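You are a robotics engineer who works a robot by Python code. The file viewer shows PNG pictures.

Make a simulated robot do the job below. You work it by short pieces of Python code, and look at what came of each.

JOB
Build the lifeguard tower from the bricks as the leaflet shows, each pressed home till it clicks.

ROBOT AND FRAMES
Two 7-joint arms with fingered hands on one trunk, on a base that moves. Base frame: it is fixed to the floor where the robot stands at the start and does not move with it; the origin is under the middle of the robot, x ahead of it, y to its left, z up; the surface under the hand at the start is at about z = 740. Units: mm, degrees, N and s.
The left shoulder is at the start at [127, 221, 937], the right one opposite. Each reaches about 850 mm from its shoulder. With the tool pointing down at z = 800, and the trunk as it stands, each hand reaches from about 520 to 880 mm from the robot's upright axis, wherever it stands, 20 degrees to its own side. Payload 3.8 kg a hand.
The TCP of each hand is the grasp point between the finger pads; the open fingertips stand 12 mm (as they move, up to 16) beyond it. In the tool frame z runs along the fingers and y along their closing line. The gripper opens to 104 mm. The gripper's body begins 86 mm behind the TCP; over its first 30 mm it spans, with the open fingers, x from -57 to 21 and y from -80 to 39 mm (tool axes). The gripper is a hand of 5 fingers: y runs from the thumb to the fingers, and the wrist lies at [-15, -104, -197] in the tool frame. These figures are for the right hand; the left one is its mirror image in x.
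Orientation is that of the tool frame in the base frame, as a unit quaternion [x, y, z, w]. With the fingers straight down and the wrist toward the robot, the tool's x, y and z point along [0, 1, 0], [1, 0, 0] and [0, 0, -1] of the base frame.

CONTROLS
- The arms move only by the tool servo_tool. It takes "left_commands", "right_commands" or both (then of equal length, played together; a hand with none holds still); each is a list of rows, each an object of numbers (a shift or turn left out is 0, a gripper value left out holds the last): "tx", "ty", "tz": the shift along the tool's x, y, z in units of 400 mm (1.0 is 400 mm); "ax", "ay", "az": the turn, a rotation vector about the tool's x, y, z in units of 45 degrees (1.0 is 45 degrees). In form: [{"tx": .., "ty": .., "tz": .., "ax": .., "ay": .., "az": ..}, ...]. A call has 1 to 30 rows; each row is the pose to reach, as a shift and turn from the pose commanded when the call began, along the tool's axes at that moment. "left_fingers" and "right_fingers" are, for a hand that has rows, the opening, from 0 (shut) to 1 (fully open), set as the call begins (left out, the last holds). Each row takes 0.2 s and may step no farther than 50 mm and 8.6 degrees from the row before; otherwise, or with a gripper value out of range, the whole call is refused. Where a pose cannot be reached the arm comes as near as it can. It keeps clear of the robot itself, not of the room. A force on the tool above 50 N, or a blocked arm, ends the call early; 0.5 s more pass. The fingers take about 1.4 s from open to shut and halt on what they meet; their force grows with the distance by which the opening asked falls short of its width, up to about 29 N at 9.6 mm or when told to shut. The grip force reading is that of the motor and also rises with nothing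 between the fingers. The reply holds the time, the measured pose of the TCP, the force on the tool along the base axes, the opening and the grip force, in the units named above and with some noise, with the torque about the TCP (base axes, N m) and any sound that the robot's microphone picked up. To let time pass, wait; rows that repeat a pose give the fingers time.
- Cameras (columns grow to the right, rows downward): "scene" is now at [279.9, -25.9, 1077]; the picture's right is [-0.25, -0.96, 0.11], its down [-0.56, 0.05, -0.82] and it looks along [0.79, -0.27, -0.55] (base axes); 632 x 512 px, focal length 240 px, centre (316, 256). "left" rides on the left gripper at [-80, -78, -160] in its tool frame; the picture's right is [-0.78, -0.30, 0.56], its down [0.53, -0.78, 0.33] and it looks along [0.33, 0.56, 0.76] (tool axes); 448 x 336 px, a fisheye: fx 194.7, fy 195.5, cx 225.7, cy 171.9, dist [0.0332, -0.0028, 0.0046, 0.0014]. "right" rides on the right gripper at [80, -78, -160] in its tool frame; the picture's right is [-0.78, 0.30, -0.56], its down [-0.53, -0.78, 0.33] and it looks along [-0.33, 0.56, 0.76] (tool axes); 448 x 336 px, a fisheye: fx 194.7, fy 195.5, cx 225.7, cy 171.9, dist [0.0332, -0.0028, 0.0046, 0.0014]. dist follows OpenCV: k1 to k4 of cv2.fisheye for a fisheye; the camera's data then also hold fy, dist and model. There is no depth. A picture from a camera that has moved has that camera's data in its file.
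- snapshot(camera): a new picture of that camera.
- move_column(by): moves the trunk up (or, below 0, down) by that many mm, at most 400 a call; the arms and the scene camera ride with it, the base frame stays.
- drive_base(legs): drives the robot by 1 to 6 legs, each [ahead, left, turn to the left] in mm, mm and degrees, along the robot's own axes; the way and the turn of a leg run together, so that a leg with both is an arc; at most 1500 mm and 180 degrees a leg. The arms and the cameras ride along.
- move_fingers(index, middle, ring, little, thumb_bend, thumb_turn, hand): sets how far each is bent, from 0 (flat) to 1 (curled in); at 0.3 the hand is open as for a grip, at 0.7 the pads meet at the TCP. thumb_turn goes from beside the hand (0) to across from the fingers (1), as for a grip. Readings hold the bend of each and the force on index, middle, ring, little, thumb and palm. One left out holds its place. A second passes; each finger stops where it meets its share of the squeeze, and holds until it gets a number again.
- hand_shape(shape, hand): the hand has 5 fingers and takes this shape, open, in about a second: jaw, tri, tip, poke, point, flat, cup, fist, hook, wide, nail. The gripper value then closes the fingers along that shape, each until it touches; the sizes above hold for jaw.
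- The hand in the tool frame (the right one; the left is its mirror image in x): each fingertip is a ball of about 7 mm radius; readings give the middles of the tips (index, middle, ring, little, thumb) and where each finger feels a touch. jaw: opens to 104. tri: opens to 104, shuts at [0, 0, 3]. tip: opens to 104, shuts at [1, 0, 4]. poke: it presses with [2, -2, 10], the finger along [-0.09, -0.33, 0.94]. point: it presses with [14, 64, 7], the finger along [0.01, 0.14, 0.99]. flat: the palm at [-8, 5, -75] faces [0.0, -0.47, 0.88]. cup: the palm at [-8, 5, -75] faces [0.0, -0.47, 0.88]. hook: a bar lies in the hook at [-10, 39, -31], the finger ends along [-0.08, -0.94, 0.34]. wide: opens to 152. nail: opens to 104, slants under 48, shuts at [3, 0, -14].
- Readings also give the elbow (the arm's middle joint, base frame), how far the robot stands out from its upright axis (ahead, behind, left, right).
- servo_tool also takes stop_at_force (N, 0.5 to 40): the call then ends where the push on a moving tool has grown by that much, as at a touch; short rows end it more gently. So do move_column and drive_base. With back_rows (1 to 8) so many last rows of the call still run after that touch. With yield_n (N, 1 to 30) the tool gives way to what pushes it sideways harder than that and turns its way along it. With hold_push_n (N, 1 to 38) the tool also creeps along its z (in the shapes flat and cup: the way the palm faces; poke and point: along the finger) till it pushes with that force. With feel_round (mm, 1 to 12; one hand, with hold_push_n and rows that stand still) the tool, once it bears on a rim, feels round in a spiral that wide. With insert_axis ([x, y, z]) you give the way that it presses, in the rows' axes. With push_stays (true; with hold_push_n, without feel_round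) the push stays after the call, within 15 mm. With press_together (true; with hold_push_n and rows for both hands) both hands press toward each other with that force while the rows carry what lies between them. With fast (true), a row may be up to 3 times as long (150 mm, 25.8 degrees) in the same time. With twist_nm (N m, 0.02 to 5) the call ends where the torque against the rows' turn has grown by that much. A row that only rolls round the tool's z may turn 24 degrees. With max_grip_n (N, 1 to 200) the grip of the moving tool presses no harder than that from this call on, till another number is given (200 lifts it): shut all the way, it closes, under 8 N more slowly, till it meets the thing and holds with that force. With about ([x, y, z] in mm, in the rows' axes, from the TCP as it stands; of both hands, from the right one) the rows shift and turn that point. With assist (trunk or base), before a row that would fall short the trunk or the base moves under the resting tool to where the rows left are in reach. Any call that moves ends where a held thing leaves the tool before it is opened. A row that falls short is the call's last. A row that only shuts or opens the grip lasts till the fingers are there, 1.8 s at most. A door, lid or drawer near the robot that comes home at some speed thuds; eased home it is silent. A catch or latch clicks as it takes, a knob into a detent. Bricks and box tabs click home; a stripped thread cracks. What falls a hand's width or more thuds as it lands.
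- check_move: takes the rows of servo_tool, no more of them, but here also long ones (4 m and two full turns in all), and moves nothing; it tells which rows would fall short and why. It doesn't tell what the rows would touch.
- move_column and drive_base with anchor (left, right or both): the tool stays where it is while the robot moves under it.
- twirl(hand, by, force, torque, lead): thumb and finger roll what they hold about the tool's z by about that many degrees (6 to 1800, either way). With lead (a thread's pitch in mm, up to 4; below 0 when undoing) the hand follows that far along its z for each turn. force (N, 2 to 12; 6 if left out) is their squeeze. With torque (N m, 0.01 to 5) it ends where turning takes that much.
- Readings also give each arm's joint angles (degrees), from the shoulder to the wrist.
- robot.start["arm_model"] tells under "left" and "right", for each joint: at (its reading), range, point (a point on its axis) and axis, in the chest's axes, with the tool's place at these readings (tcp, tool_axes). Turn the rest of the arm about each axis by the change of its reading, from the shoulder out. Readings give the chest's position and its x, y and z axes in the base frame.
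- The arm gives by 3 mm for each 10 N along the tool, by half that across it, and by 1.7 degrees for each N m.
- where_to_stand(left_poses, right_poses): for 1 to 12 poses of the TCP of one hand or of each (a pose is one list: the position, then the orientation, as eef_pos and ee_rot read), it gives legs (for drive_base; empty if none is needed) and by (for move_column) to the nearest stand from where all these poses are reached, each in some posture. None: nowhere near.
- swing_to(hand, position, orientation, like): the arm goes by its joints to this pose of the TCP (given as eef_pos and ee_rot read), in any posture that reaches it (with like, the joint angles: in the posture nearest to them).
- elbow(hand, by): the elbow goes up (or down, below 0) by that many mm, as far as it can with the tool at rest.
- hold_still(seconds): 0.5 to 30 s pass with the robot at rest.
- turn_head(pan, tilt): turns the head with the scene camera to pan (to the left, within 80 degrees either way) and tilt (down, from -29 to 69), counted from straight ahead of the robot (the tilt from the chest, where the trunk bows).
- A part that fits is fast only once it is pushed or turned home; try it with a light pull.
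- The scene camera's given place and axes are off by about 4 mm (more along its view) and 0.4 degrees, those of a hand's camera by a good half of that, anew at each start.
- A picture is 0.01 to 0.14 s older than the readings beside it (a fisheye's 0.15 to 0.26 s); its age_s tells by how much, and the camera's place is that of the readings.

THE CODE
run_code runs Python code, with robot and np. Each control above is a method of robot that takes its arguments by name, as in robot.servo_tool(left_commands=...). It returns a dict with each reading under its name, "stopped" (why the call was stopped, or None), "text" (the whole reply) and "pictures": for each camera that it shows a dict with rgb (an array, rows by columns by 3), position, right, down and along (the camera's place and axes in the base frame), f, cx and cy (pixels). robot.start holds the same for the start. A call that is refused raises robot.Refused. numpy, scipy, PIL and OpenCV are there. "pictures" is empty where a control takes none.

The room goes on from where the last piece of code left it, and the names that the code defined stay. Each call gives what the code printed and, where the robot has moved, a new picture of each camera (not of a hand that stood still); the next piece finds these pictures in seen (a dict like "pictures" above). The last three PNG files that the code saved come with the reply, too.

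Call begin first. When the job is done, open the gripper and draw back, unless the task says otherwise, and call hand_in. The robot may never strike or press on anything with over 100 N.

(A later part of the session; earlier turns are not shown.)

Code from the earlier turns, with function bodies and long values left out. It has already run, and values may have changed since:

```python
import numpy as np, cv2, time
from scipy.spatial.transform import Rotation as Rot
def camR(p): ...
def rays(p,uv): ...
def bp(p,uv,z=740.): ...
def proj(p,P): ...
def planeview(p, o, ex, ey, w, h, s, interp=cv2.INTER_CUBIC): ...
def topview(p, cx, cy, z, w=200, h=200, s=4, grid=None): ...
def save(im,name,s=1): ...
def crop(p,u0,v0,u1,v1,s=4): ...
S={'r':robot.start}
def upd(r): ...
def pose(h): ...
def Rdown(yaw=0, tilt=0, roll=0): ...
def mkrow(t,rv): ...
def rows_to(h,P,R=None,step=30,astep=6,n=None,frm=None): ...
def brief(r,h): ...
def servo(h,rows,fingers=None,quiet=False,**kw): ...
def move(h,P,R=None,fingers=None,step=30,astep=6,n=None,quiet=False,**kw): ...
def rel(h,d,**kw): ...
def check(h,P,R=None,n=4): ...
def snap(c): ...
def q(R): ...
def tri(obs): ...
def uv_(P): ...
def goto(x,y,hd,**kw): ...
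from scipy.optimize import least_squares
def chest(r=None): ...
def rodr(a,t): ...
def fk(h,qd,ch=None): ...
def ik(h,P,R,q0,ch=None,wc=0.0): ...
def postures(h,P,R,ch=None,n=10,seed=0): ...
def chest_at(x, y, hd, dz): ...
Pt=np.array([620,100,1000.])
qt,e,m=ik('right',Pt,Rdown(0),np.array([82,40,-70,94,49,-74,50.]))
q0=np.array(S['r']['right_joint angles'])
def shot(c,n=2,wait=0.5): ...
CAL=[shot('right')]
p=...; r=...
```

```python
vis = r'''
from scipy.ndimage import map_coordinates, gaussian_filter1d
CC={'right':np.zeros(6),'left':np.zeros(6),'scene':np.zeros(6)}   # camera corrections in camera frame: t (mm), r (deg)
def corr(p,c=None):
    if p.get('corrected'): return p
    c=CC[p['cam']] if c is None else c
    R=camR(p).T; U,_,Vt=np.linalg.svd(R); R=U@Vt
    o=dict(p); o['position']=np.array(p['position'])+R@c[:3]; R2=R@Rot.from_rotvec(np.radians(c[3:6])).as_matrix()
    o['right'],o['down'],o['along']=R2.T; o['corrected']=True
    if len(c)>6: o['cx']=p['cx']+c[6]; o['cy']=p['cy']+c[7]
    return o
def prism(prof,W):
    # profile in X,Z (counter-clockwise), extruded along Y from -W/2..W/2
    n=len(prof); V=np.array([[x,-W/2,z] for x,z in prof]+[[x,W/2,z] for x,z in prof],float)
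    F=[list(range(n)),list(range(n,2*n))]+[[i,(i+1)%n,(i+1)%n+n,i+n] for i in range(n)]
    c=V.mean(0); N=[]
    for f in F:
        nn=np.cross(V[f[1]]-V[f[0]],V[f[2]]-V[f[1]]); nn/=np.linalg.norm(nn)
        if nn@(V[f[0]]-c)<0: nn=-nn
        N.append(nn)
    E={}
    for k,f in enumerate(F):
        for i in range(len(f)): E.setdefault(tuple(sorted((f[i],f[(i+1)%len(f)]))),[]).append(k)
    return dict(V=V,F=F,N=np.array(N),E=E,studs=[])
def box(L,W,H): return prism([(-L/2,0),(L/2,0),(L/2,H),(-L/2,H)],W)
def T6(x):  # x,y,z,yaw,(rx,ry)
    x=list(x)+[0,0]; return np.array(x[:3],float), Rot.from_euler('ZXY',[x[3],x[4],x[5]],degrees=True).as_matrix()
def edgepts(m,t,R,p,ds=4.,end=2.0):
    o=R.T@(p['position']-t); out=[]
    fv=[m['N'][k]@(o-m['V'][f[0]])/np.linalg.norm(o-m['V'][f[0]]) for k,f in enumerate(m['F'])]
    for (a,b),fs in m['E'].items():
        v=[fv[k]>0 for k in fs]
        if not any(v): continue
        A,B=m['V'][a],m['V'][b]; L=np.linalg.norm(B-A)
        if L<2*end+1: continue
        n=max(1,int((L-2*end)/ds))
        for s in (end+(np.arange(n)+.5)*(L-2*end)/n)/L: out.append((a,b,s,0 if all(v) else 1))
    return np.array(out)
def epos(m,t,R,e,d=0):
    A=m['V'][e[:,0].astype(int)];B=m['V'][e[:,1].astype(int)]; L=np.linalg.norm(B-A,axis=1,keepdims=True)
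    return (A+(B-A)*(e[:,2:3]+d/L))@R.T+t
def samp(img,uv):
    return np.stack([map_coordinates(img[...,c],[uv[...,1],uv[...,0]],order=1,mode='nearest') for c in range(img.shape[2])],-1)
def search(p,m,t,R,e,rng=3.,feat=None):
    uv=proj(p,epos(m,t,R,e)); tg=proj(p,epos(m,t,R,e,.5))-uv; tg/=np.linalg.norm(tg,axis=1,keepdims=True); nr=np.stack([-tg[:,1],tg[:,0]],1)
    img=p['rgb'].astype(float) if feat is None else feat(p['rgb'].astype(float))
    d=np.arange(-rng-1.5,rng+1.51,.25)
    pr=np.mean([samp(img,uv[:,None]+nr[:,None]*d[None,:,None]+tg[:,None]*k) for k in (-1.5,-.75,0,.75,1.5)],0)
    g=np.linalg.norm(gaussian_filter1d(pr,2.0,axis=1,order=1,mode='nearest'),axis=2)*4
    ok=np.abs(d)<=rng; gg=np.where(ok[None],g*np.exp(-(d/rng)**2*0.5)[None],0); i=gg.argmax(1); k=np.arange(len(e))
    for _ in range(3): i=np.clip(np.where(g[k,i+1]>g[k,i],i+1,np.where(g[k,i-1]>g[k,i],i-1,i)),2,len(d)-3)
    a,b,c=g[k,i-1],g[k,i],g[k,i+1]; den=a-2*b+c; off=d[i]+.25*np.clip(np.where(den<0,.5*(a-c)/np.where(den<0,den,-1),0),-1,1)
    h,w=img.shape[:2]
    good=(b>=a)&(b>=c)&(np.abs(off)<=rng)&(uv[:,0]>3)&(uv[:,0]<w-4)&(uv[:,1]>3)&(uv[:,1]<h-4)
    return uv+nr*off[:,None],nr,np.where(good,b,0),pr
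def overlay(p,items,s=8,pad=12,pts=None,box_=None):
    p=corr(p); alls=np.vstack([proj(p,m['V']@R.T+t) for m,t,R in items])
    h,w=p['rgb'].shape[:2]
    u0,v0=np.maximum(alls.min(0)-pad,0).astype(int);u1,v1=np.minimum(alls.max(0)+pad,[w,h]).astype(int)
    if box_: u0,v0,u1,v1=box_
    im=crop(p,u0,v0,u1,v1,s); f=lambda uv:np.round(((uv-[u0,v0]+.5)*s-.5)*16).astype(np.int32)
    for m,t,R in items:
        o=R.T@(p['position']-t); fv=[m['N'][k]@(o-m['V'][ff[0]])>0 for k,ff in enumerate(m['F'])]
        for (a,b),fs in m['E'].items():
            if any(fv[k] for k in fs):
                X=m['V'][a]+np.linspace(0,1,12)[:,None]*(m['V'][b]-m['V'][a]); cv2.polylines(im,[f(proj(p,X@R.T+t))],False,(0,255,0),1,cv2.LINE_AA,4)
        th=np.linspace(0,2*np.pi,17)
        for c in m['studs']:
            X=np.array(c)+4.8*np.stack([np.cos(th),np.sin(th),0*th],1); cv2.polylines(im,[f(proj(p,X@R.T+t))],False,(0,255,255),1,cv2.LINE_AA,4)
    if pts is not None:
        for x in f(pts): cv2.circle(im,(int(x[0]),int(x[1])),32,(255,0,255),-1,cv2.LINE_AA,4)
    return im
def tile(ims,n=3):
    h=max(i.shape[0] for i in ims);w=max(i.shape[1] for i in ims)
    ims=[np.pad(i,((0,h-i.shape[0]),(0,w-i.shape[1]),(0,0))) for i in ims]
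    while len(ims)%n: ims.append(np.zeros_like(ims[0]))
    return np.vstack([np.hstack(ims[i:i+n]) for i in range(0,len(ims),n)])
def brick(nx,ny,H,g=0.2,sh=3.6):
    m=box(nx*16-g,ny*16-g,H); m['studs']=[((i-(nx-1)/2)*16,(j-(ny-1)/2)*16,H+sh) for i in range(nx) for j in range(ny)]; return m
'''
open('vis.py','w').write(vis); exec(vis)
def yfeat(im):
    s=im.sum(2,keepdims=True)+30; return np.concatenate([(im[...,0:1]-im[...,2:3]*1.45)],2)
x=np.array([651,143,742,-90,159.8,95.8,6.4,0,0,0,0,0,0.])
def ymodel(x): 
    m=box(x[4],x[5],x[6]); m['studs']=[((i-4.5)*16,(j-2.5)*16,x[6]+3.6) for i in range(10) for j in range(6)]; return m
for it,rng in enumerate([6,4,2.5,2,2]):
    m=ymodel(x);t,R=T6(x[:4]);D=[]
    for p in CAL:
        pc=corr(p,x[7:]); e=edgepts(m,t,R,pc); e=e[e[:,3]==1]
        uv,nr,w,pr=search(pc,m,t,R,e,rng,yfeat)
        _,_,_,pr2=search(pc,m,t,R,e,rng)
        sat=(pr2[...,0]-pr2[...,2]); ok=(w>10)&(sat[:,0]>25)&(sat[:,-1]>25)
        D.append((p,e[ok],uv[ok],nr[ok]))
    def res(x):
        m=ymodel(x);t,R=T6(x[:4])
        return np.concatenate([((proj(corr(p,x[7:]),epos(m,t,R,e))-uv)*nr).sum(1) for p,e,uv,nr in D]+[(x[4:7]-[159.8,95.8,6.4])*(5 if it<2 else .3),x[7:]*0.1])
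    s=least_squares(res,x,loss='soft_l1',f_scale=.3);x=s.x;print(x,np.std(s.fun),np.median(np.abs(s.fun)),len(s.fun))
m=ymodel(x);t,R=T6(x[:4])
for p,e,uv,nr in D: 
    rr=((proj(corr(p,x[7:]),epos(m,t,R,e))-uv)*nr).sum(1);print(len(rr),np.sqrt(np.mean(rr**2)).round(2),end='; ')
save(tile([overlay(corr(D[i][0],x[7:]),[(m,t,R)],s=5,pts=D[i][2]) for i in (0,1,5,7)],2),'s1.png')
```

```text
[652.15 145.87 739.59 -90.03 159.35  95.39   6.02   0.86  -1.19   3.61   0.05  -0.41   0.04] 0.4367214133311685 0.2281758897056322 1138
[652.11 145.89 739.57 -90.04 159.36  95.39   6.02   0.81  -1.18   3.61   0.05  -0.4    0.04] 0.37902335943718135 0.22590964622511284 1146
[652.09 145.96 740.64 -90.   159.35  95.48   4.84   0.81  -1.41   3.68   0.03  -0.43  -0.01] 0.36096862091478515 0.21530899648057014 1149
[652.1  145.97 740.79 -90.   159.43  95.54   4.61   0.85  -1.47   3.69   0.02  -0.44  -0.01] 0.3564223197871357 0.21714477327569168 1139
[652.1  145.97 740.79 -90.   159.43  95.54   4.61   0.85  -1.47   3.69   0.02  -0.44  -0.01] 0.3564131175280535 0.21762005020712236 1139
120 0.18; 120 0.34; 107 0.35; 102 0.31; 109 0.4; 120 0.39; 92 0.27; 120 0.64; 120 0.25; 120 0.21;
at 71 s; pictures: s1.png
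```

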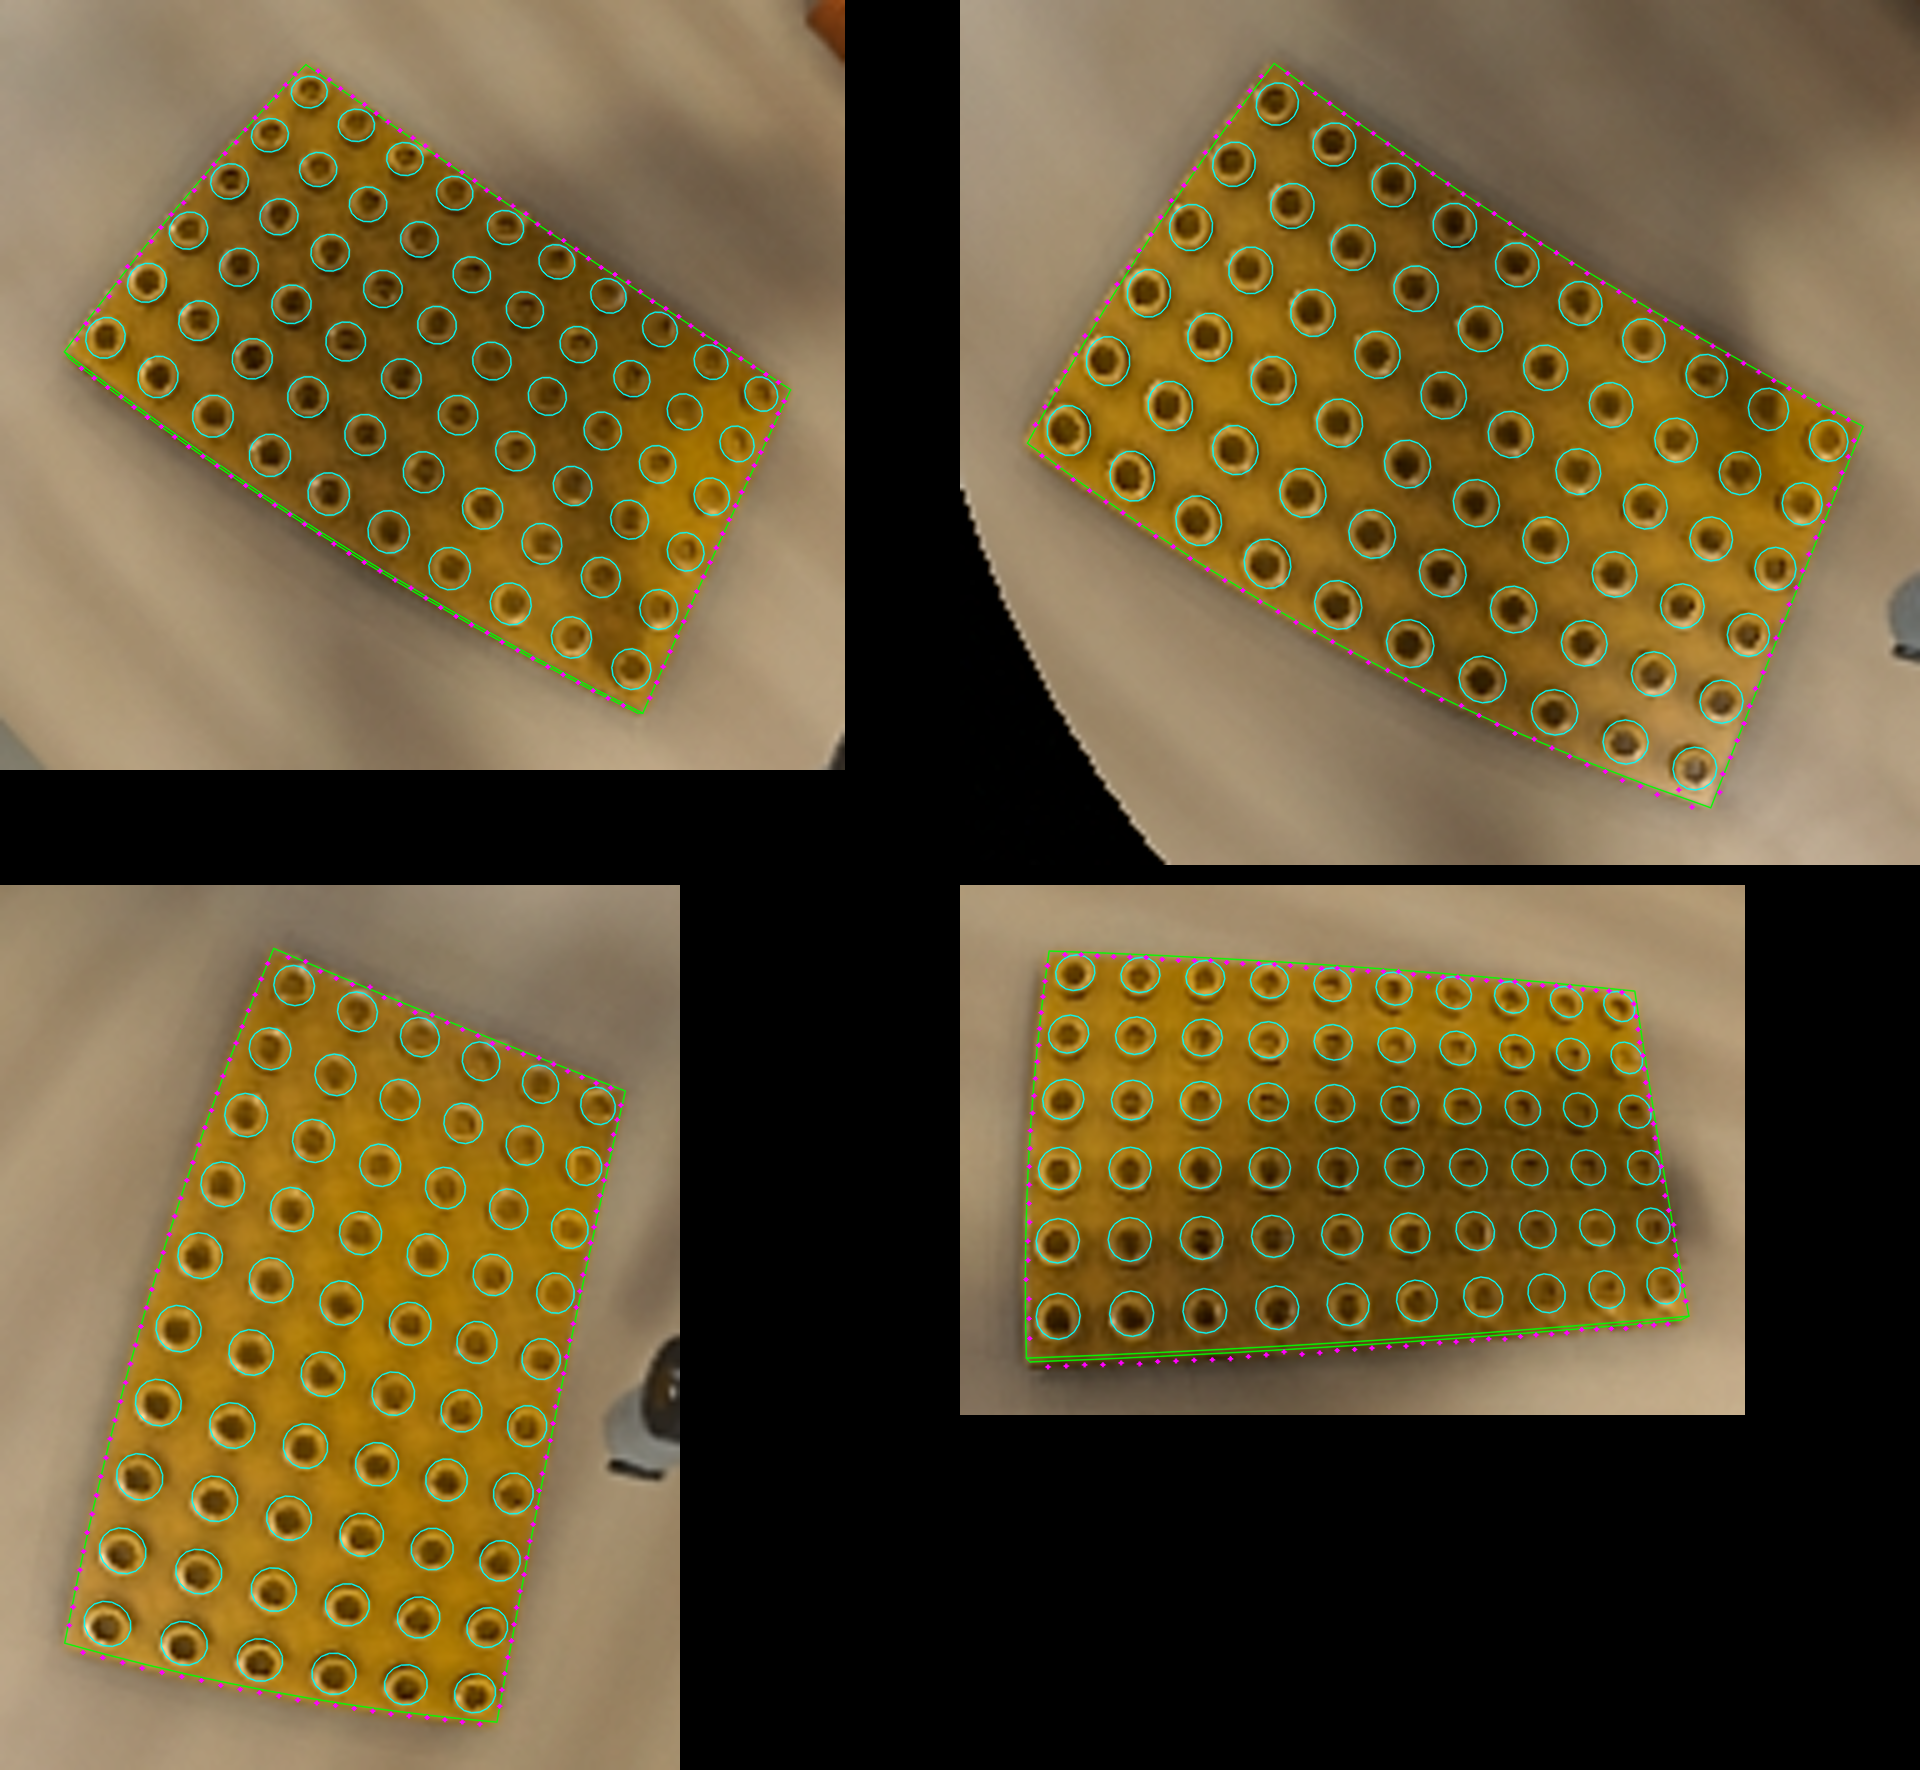

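```python
xc=x.copy()
def perview(getp,x):
    out=[]
    for p,e,uv,nr in D:
        pc=corr(getp(p),x[7:]); m=ymodel(x)
        def f(y):
            t,R=T6(y); return ((proj(pc,epos(m,t,R,e))-uv)*nr).sum(1)
        s=least_squares(f,x[:4],loss='soft_l1',f_scale=.3); out.append(np.r_[s.x-x[:4],np.sqrt(np.mean(s.fun**2))])
    return np.array(out)
o=perview(lambda p:p,xc);print(o,o.std(0))
Tc=np.mean([p['right_R'].T@(p['position']-p['right_P']) for p in CAL],0)
Rc=Rot.from_matrix([p['right_R'].T@camR(p).T for p in CAL]).mean().as_matrix()
print(Tc,Rc.T)
for p in CAL: print(np.degrees(Rot.from_matrix(p['right_R']@Rc@camR(p)).as_rotvec()), p['right_P']+p['right_R']@Tc-p['position'])
def viaT(p):
    o=dict(p);o['position']=p['right_P']+p['right_R']@Tc;o['right'],o['down'],o['along']=(p['right_R']@Rc).T;return o
o=perview(viaT,xc);print(o,o.std(0))
pc=corr(CAL[0],xc[7:]); print('true cam in tool', Tc+Rc@xc[7:10], (Rc@Rot.from_rotvec(np.radians(xc[10:])).as_matrix()).T)
```

```text
[[ 0.12 -0.02 -0.23  0.01  0.16]
 [-0.19  0.37  0.14 -0.05  0.25]
 [ 0.38  0.19  0.36 -0.1   0.16]
 [ 0.01 -0.5   0.45 -0.    0.19]
 [-0.36 -0.07  1.63  0.07  0.19]
 [-0.07 -0.72 -0.17  0.06  0.2 ]
 [ 0.33  0.36 -0.4   0.12  0.19]
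 [-0.65 -0.07 -0.8   0.22  0.22]
 [ 0.2  -0.46 -0.39 -0.11  0.11]
 [ 0.09  0.43 -0.13  0.14  0.13]] [0.3  0.38 0.64 0.1  0.04]
[  80.63  -77.56 -158.79] [[-0.78  0.3  -0.56]
 [-0.53 -0.78  0.33]
 [-0.33  0.56  0.76]]
[-0.06  0.04  0.08] [ 1.09 -0.61  0.59]
[-0.1  -0.02  0.08] [-0.07 -0.81 -1.88]
[-0.03  0.01 -0.01] [ 0.82 -0.19 -0.31]
[-0.08  0.02 -0.04] [ 0.62  0.91 -0.71]
[-0.07 -0.    0.13] [-0.56  0.06 -1.51]
[-0.06  0.22  0.05] [-0.08 -0.18  1.95]
[-0.04 -0.11 -0.07] [-0.06 -0.71  0.71]
[-0.04 -0.02 -0.05] [0.23 0.45 1.64]
[-0.01 -0.09  0.01] [-1.43  0.36 -0.05]
[ 0.23  0.06 -0.16] [-0.08 -0.03 -0.05]
[[ 1.04 -0.8   0.26  0.11  0.16]
 [-0.17 -0.88 -1.75  0.04  0.25]
 [ 1.15 -0.15  0.09 -0.11  0.16]
 [ 0.49  0.   -0.21 -0.01  0.18]
 [-0.95 -0.18  0.09  0.21  0.19]
 [-1.06 -1.11  1.51  0.12  0.22]
 [ 0.61 -0.65  0.64  0.06  0.18]
 [-0.38  0.15  0.94  0.18  0.22]
 [-0.78 -0.15 -0.38 -0.1   0.11]
 [-0.2   1.43  0.04 -0.07  0.13]] [0.76 0.68 0.82 0.11 0.04]
true cam in tool [  79.52  -74.11 -156.93] [[-0.78  0.3  -0.55]
 [-0.53 -0.78  0.33]
 [-0.33  0.55  0.77]]
at 71 s; pictures: none, as the robot has not moved
```

```python
CC['right']=xc[7:].copy()
TC={'right':(Tc.copy(),Rc.copy())}
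def tool_of(p):
    T_,R_=TC[p['cam']]; C=camR(p).T; U,_,Vt=np.linalg.svd(C); R=U@Vt@R_.T; return p['position']-R@T_,R
def fit(m,x0,views,free=(0,1,3),rngs=(5,3,2,1.5),feat=None,sil=False,wmin=4,mask=None,prior=None,verbose=True,ds=3.):
    x=np.array(list(x0)+[0]*(6-len(x0)),float); free=list(free); vs=[corr(p) for p in views]; x00=x.copy()
    for rng in rngs:
        t,R=T6(x);Dd=[]
        for p in vs:
            e=edgepts(m,t,R,p,ds)
            if sil: e=e[e[:,3]==1]
            if mask is not None: e=e[mask(p,epos(m,t,R,e),epos(m,np.zeros(3),np.eye(3),e))]
            if len(e)==0: Dd.append((p,e,np.zeros((0,2)),np.zeros((0,2)),np.zeros(0)));continue
            uv,nr,w,pr=search(p,m,t,R,e,rng,feat); ok=w>wmin
            Dd.append((p,e[ok],uv[ok],nr[ok],np.sqrt(np.minimum(w[ok],25)/25)))
        def f(y):
            xx=x.copy();xx[free]=y;t,R=T6(xx)
            o=[((proj(p,epos(m,t,R,e))-uv)*nr).sum(1)*w for p,e,uv,nr,w in Dd if len(e)]
            o.append((y-x00[free])*(0.02 if prior is None else np.array(prior)[free]))
            return np.concatenate(o)
        s=least_squares(f,x[free],loss='cauchy',f_scale=max(.3,rng/5));x[free]=s.x
    if verbose: print('fit',x,'n',len(s.fun),'med %.2f'%np.median(np.abs(s.fun)))
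    fit.D=Dd
    return x
def show(m,x,views,name='s1.png',s=10,n=3,extra=[],pts=True,pad=12):
    save(tile([overlay(p,[(m,*T6(x))]+extra,s=s,pad=pad,pts=(fit.D[i][2] if pts and i<len(fit.D) else None)) for i,p in enumerate(views)],n),name)
ZT=739.5
B22=brick(2,2,19.2)
v=[CAL[i] for i in (0,1,2,3,7,8)]
xw1=fit(B22,[836,236,ZT,35],v,free=(0,1,2,3));show(B22,xw1,v,'s1.png')
xw2=fit(B22,[924,170,ZT,30],v,free=(0,1,2,3));show(B22,xw2,v,'s2.png')
v=[CAL[i] for i in (1,2,6)]
xr1=fit(B22,[661,-22,ZT,-12],v,free=(0,1,2,3));show(B22,xr1,v,'s3.png')
r=robot.servo_tool(right_commands=[{}]);print(r['pictures'].keys())
```

```text
fit [839.96 238.25 739.89  34.01   0.     0.  ] n 405 med 0.30
fit [927.3  171.95 738.72  30.47   0.     0.  ] n 399 med 0.29
fit [664.94 -20.89 738.52 -15.12   0.     0.  ] n 198 med 0.21
dict_keys([])
at 71 s; pictures: scene, s1.png, s2.png, s3.png
```

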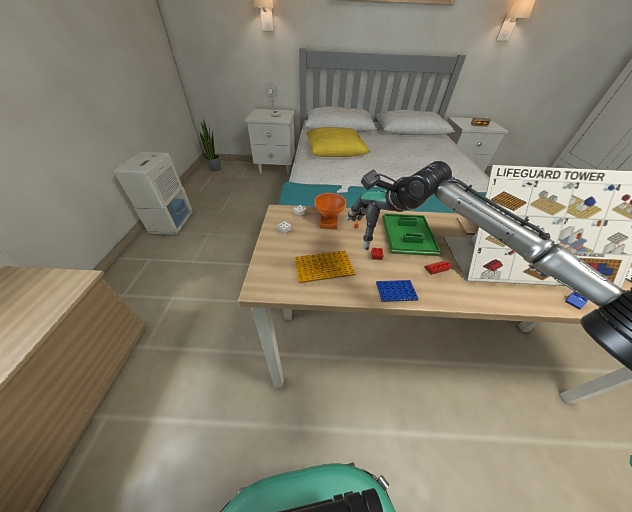

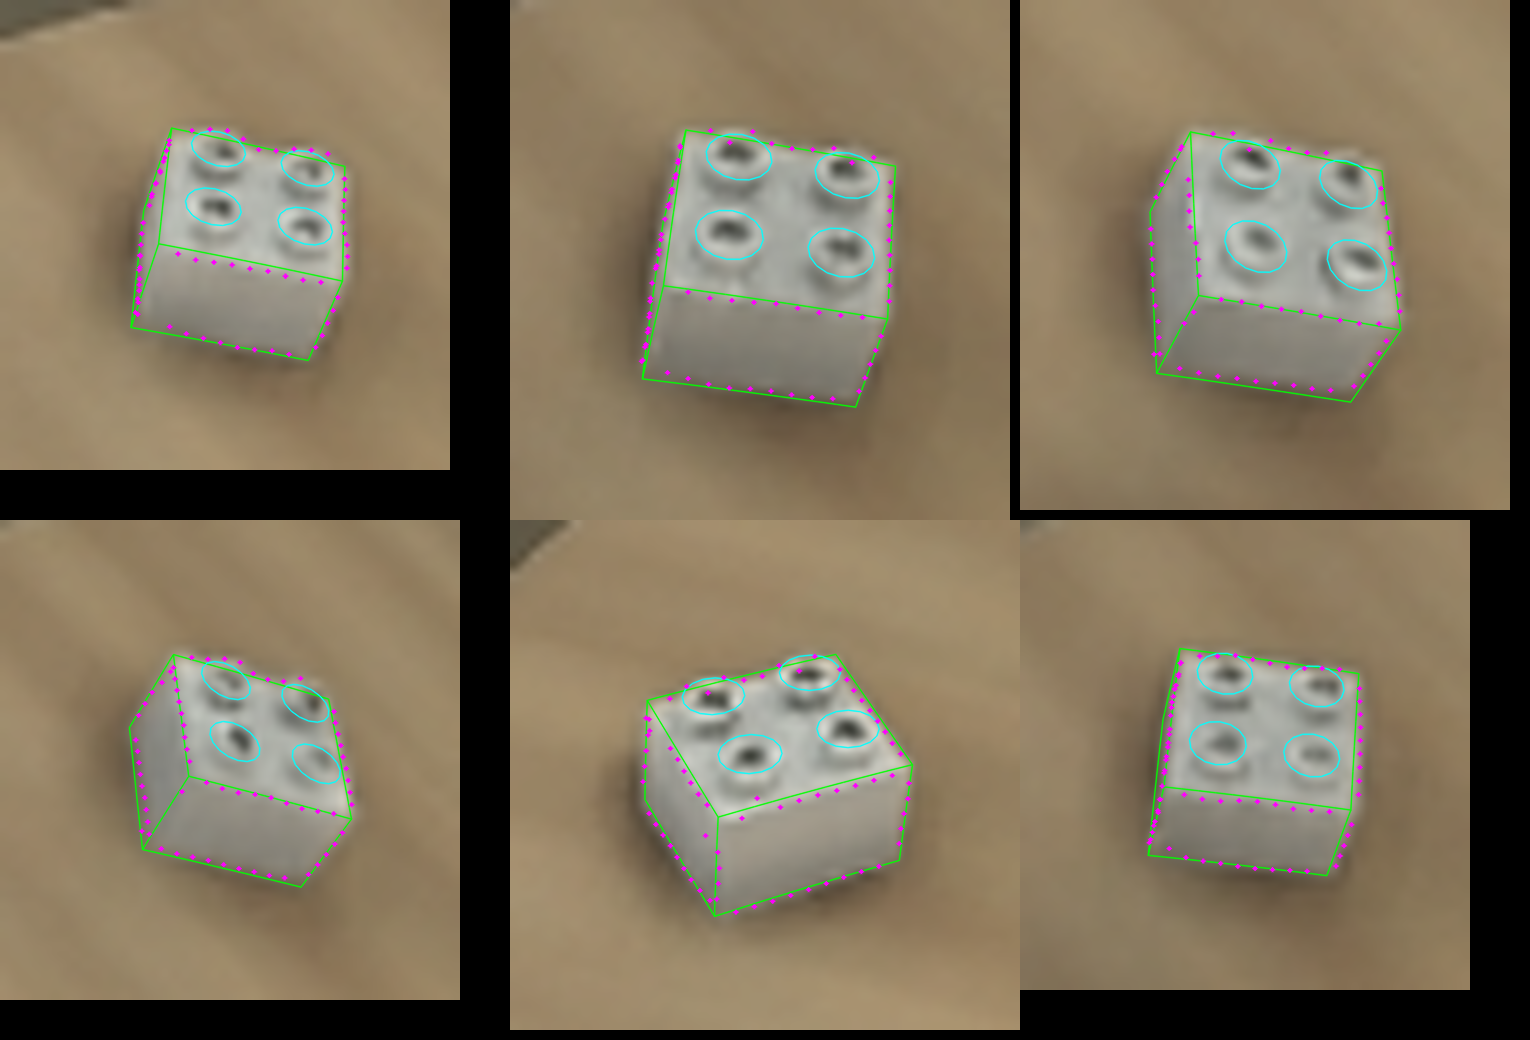

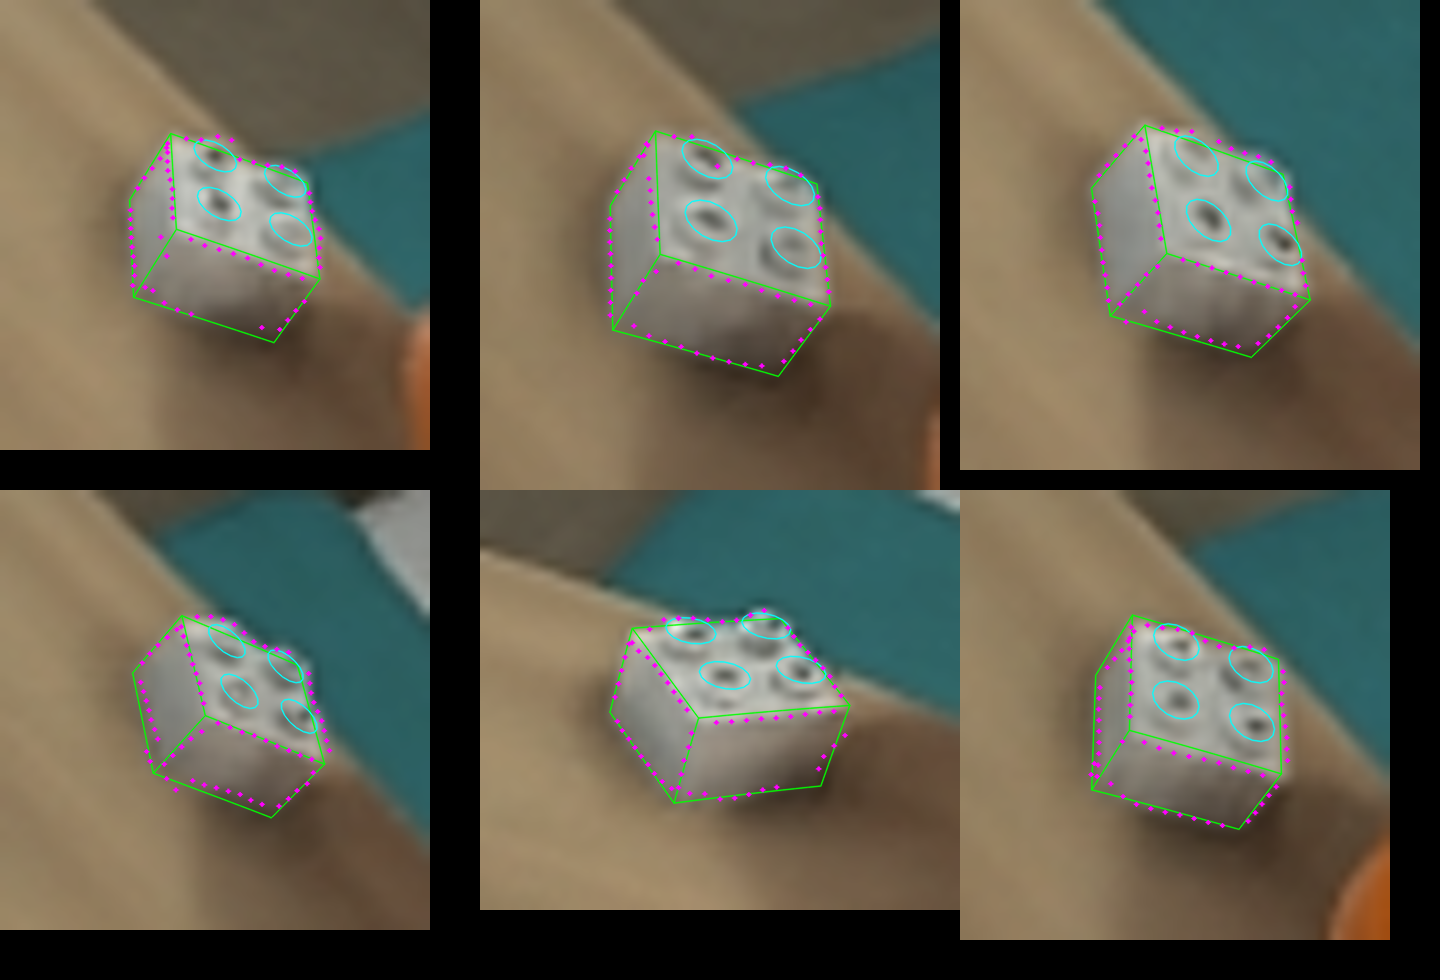

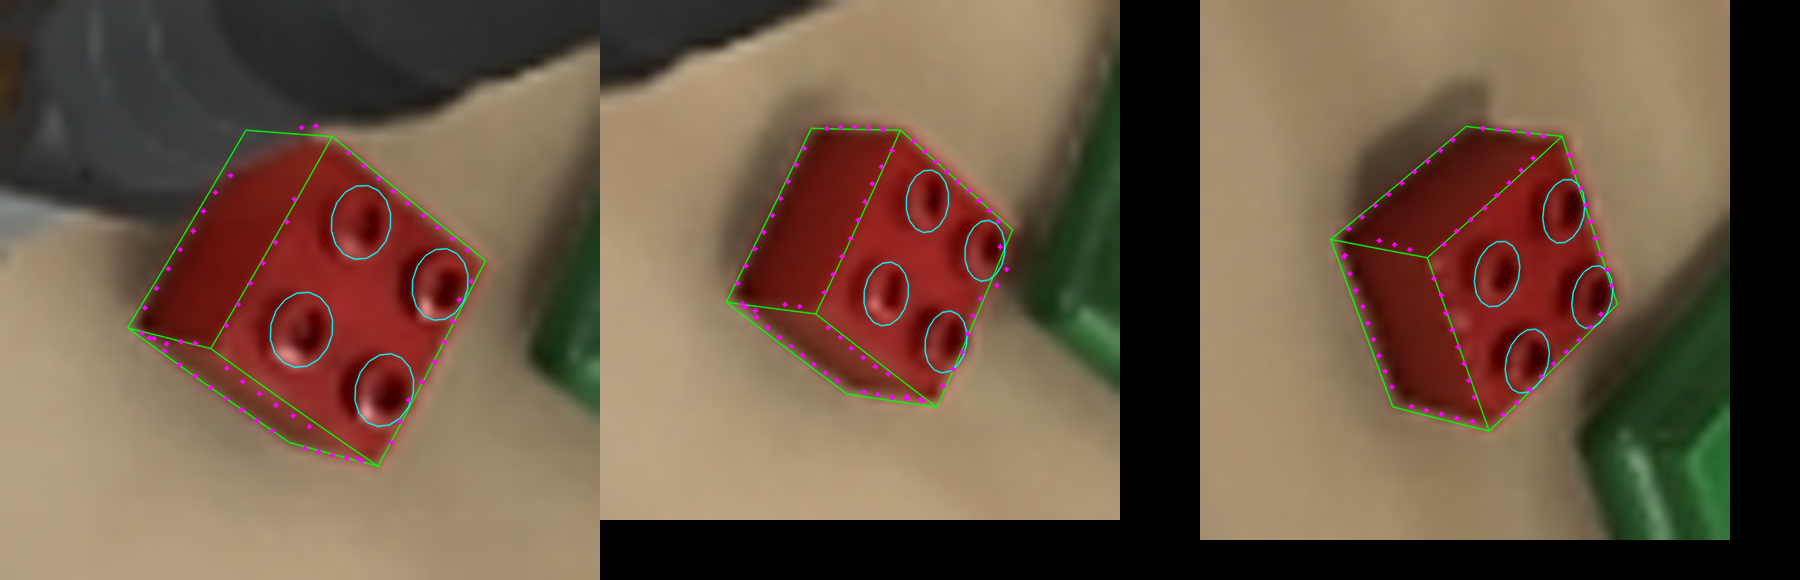

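```python
r=move('right',[640,100,880],Rdown(0))
FT={};ims=[]
for sh in ['tri','tip','nail']:
    r=upd(robot.hand_shape(shape=sh,hand='right'))
    for o in [0.75,0.6,0.45,0.3,0.15]:
        r=servo('right',[{}]*3,fingers=o,quiet=True)
        print(sh,o,r['right_finger_gap'],r['right_fingertips'],r['right_bend'])
        if o in(0.6,0.3): ims.append(crop(snap('right'),170,110,350,300,3))
save(tile(ims,2),'s1.png')
```

```text
t=72.0 right P [640.7 100.7 878.3] yaw -0.1 z [ 0.   -0.01 -1.  ] F [-0.6, 0.7, 0.9] M [0.02, 0.0, -0.03] gap 103.7 gf 0.0 | stop: None | ["right joints allow a turn about the tool's z of: [130.0, -110.0]"]
tri 0.75 78.0 [[9.3, 46.0, 4.2], [-9.0, 46.0, 4.0], [-25.1, -7.3, -55.8], [-37.2, -7.8, -62.3], [-0.6, -47.2, 3.3]] [0.4, 0.4, 0.95, 0.96, 0.4, 0.99]
tri 0.6 62.4 [[8.9, 38.5, 4.4], [-8.8, 37.8, 4.1], [-25.1, -7.3, -55.8], [-35.9, -7.9, -61.8], [-0.1, -38.5, 2.9]] [0.46, 0.46, 0.95, 0.96, 0.46, 0.99]
tri 0.45 46.2 [[8.6, 29.8, 3.7], [-9.7, 31.0, 3.7], [-24.9, -7.3, -56.2], [-35.9, -7.9, -61.8], [-0.5, -31.1, 3.0]] [0.52, 0.52, 0.95, 0.96, 0.52, 1.0]
tri 0.3 30.3 [[9.3, 22.8, 4.6], [-8.1, 22.3, 4.7], [-24.5, -7.3, -55.6], [-35.9, -7.9, -61.8], [-0.6, -22.7, 3.4]] [0.58, 0.59, 0.95, 0.96, 0.58, 1.0]
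tri 0.15 12.5 [[8.2, 14.2, 4.3], [-9.8, 13.4, 3.7], [-24.5, -7.3, -55.6], [-37.1, -7.8, -62.2], [0.0, -15.1, 3.0]] [0.64, 0.64, 0.95, 0.96, 0.65, 1.0]
tip 0.75 78.3 [[0.1, 45.5, 3.8], [-9.4, -3.7, -46.1], [-24.5, -7.3, -55.6], [-36.3, -8.4, -62.2], [-0.2, -47.5, 3.0]] [0.4, 0.93, 0.95, 0.96, 0.4, 0.99]
tip 0.6 63.4 [[0.2, 38.1, 4.0], [-9.4, -3.7, -46.1], [-24.5, -7.3, -55.6], [-35.8, -7.2, -61.0], [-0.5, -38.8, 2.5]] [0.45, 0.93, 0.95, 0.96, 0.46, 1.0]
tip 0.45 46.1 [[1.0, 30.4, 3.4], [-9.4, -3.7, -46.1], [-24.5, -7.3, -55.6], [-36.2, -7.4, -62.1], [-0.2, -31.0, 3.4]] [0.52, 0.93, 0.95, 0.96, 0.53, 1.0]
tip 0.3 30.3 [[-0.2, 22.0, 4.4], [-8.6, -3.5, -47.6], [-24.5, -7.3, -55.6], [-37.0, -7.8, -61.4], [-0.1, -23.5, 3.3]] [0.58, 0.93, 0.95, 0.96, 0.58, 1.0]
tip 0.15 11.8 [[0.4, 13.5, 3.7], [-9.3, -3.6, -46.7], [-24.5, -7.3, -55.6], [-35.7, -7.6, -62.3], [-0.2, -15.0, 2.7]] [0.64, 0.93, 0.95, 0.96, 0.65, 1.0]
nail 0.75 77.1 [[-0.1, 46.1, 4.0], [-9.3, -3.6, -46.7], [-24.5, -7.2, -56.5], [-37.1, -8.6, -62.3], [-0.2, -46.6, 3.3]] [0.4, 0.93, 0.95, 0.96, 0.41, 0.99]
nail 0.6 62.5 [[-0.4, 37.9, -2.7], [-9.3, -3.6, -46.7], [-24.9, -7.3, -55.0], [-36.4, -8.0, -62.5], [0.4, -38.8, -3.5]] [0.49, 0.93, 0.95, 0.96, 0.39, 1.0]
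nail 0.45 45.1 [[0.7, 31.5, -13.5], [-9.3, -3.6, -46.7], [-24.9, -7.3, -55.0], [-36.4, -8.0, -62.5], [0.8, -30.6, -13.9]] [0.6, 0.93, 0.95, 0.96, 0.39, 1.0]
nail 0.3 31.0 [[2.0, 23.2, -13.9], [-9.3, -3.6, -46.7], [-24.9, -7.3, -55.0], [-37.4, -7.9, -61.8], [1.9, -23.3, -15.3]] [0.7, 0.93, 0.95, 0.96, 0.5, 1.0]
nail 0.15 15.6 [[2.8, 14.8, -13.6], [-9.3, -3.6, -46.7], [-24.5, -7.2, -55.5], [-35.8, -8.8, -62.2], [3.6, -14.9, -14.6]] [0.73, 0.93, 0.95, 0.96, 0.5, 1.0]
at 100 s; pictures: scene, right, s1.png
```

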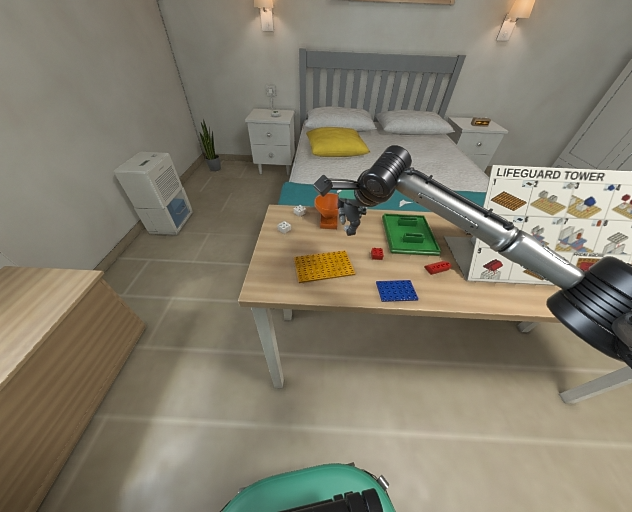

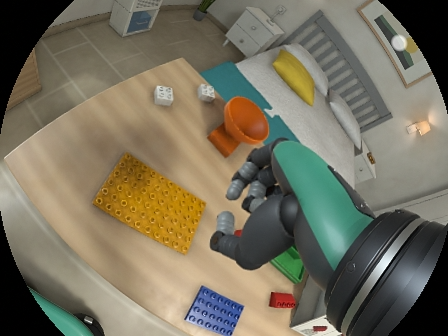

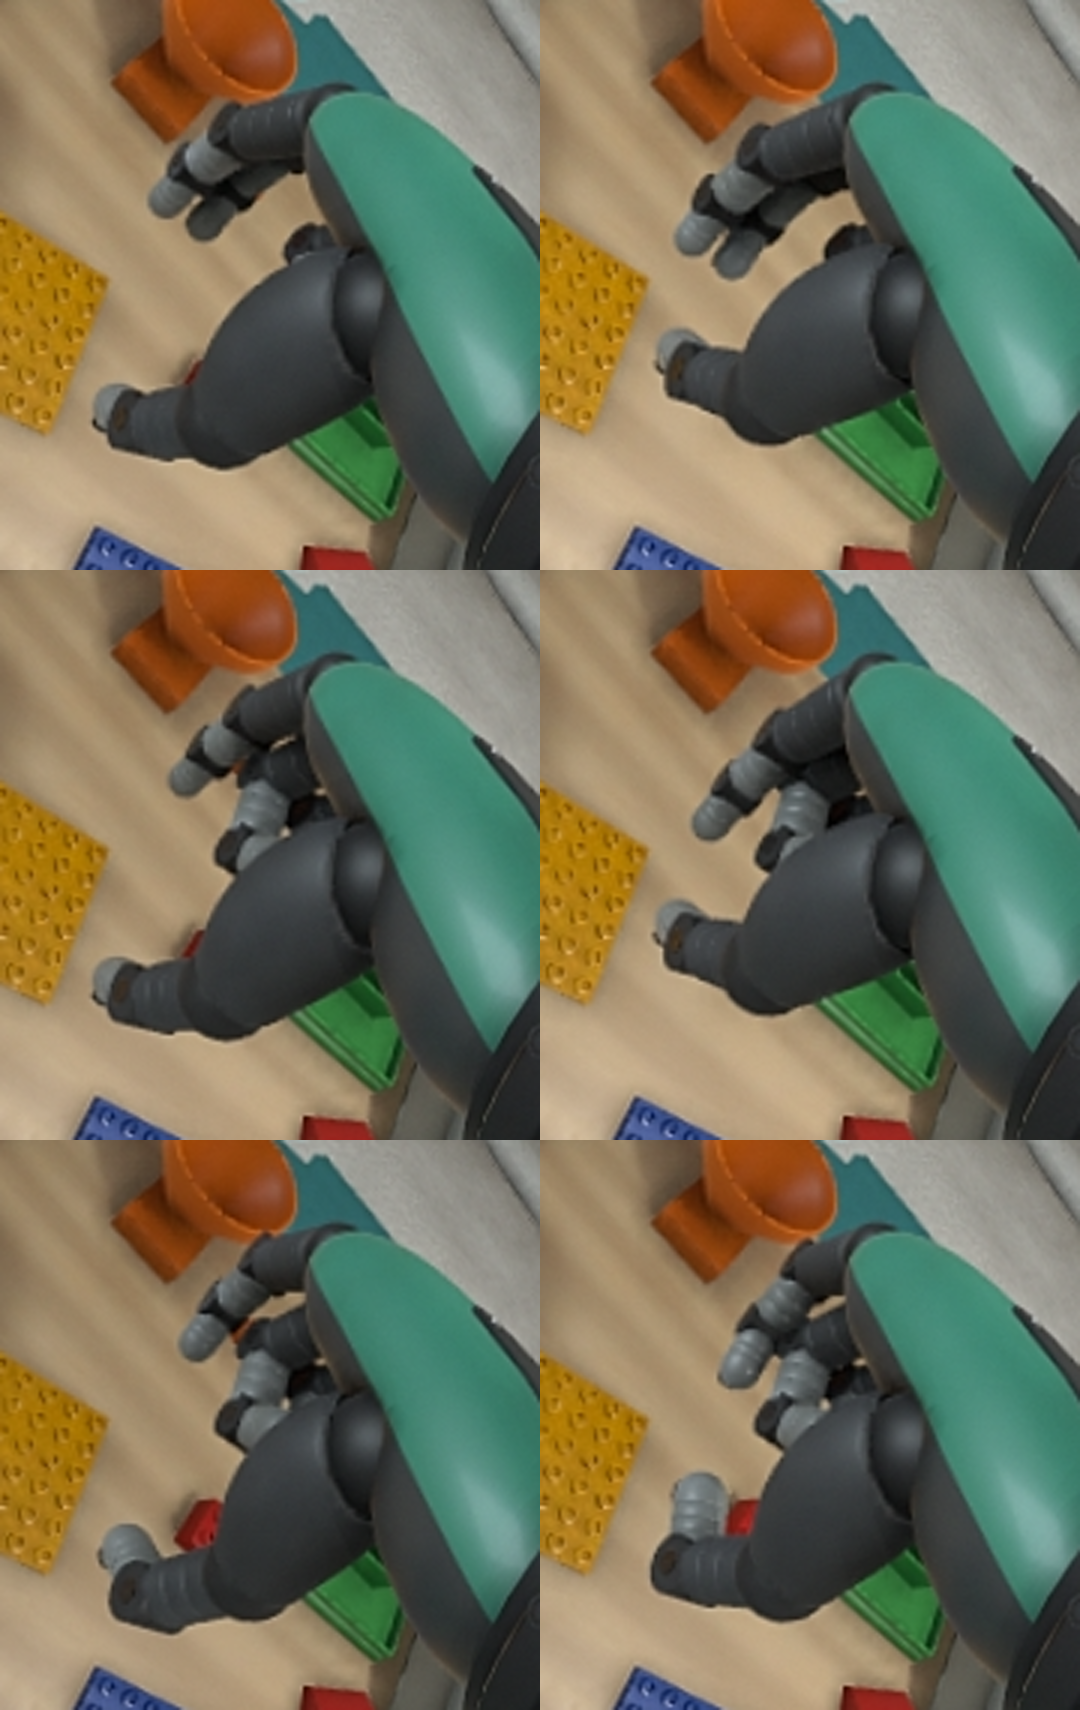

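```python
r=upd(robot.hand_shape(shape='tri',hand='right'))
p=shot('scene')
for z in (100,200,300,400): print(z,bp(p,[(345,464),(385,480),(260,480)],z)[:,:2]-[36,303])
# funnel rim
print(tri([(corr(CAL[0]),(270,101)),(corr(CAL[1]),(724/1.3*1-448+168,160/1.3))]))
for dz in [0,50,100]:
  for st in [(100,340,-5),(150,360,-10),(190,340,-10)]:
    o=[]
    for P,y in [([652,146,765],0),([652,146,900],0),([840,238,755],34),([927,172,755],30),([927,172,850],30),([808,-6,755],0),([665,-21,755],-15)]:
        xx,e,m=ik('right',np.array(P,float),Rdown(y),np.array([88,45,-77,102,46,-71,58.]),chest_at(*st,dz),wc=2.); o.append(round(m) if e<1.5 else -round(e))
    print(dz,st,o)
save(tile([topview(corr(CAL[i]),880,120,z,w=260,h=220,s=3,grid=50) for z in (790,805) for i in (0,1,7)],3),'s1.png',0.8)
```

```text
100 [[ 213.74 -175.12]
 [ 143.14 -301.28]
 [ 234.89  128.82]]
200 [[ 209.04 -161.66]
 [ 144.57 -276.88]
 [ 228.36  115.91]]
300 [[ 204.34 -148.21]
 [ 146.   -252.47]
 [ 221.82  103.  ]]
400 [[ 199.65 -134.75]
 [ 147.43 -228.07]
 [ 215.29   90.08]]
(array([890.18,  21.61, 807.43]), [array([ 0.2, -0.1]), array([-0.2,  0.1])])
0 (100, 340, -5) [20, 28, 44, -11, -17, 50, 27]
0 (150, 360, -10) [13, 22, 46, 31, 21, 50, 21]
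0 (190, 340, -10) [5, 14, 50, 42, 39, 44, 12]
50 (100, 340, -5) [25, 28, 38, -29, -28, 56, 32]
50 (150, 360, -10) [18, 21, 42, -8, -8, 55, 27]
50 (190, 340, -10) [10, 13, 47, 36, 36, 51, 17]
100 (100, 340, -5) [33, 30, 28, -51, -44, 57, 40]
100 (150, 360, -10) [26, 23, 36, -29, -22, 60, 35]
100 (190, 340, -10) [17, 15, 42, 13, 28, 59, 25]
at 101 s; pictures: scene, right, s1.png
```

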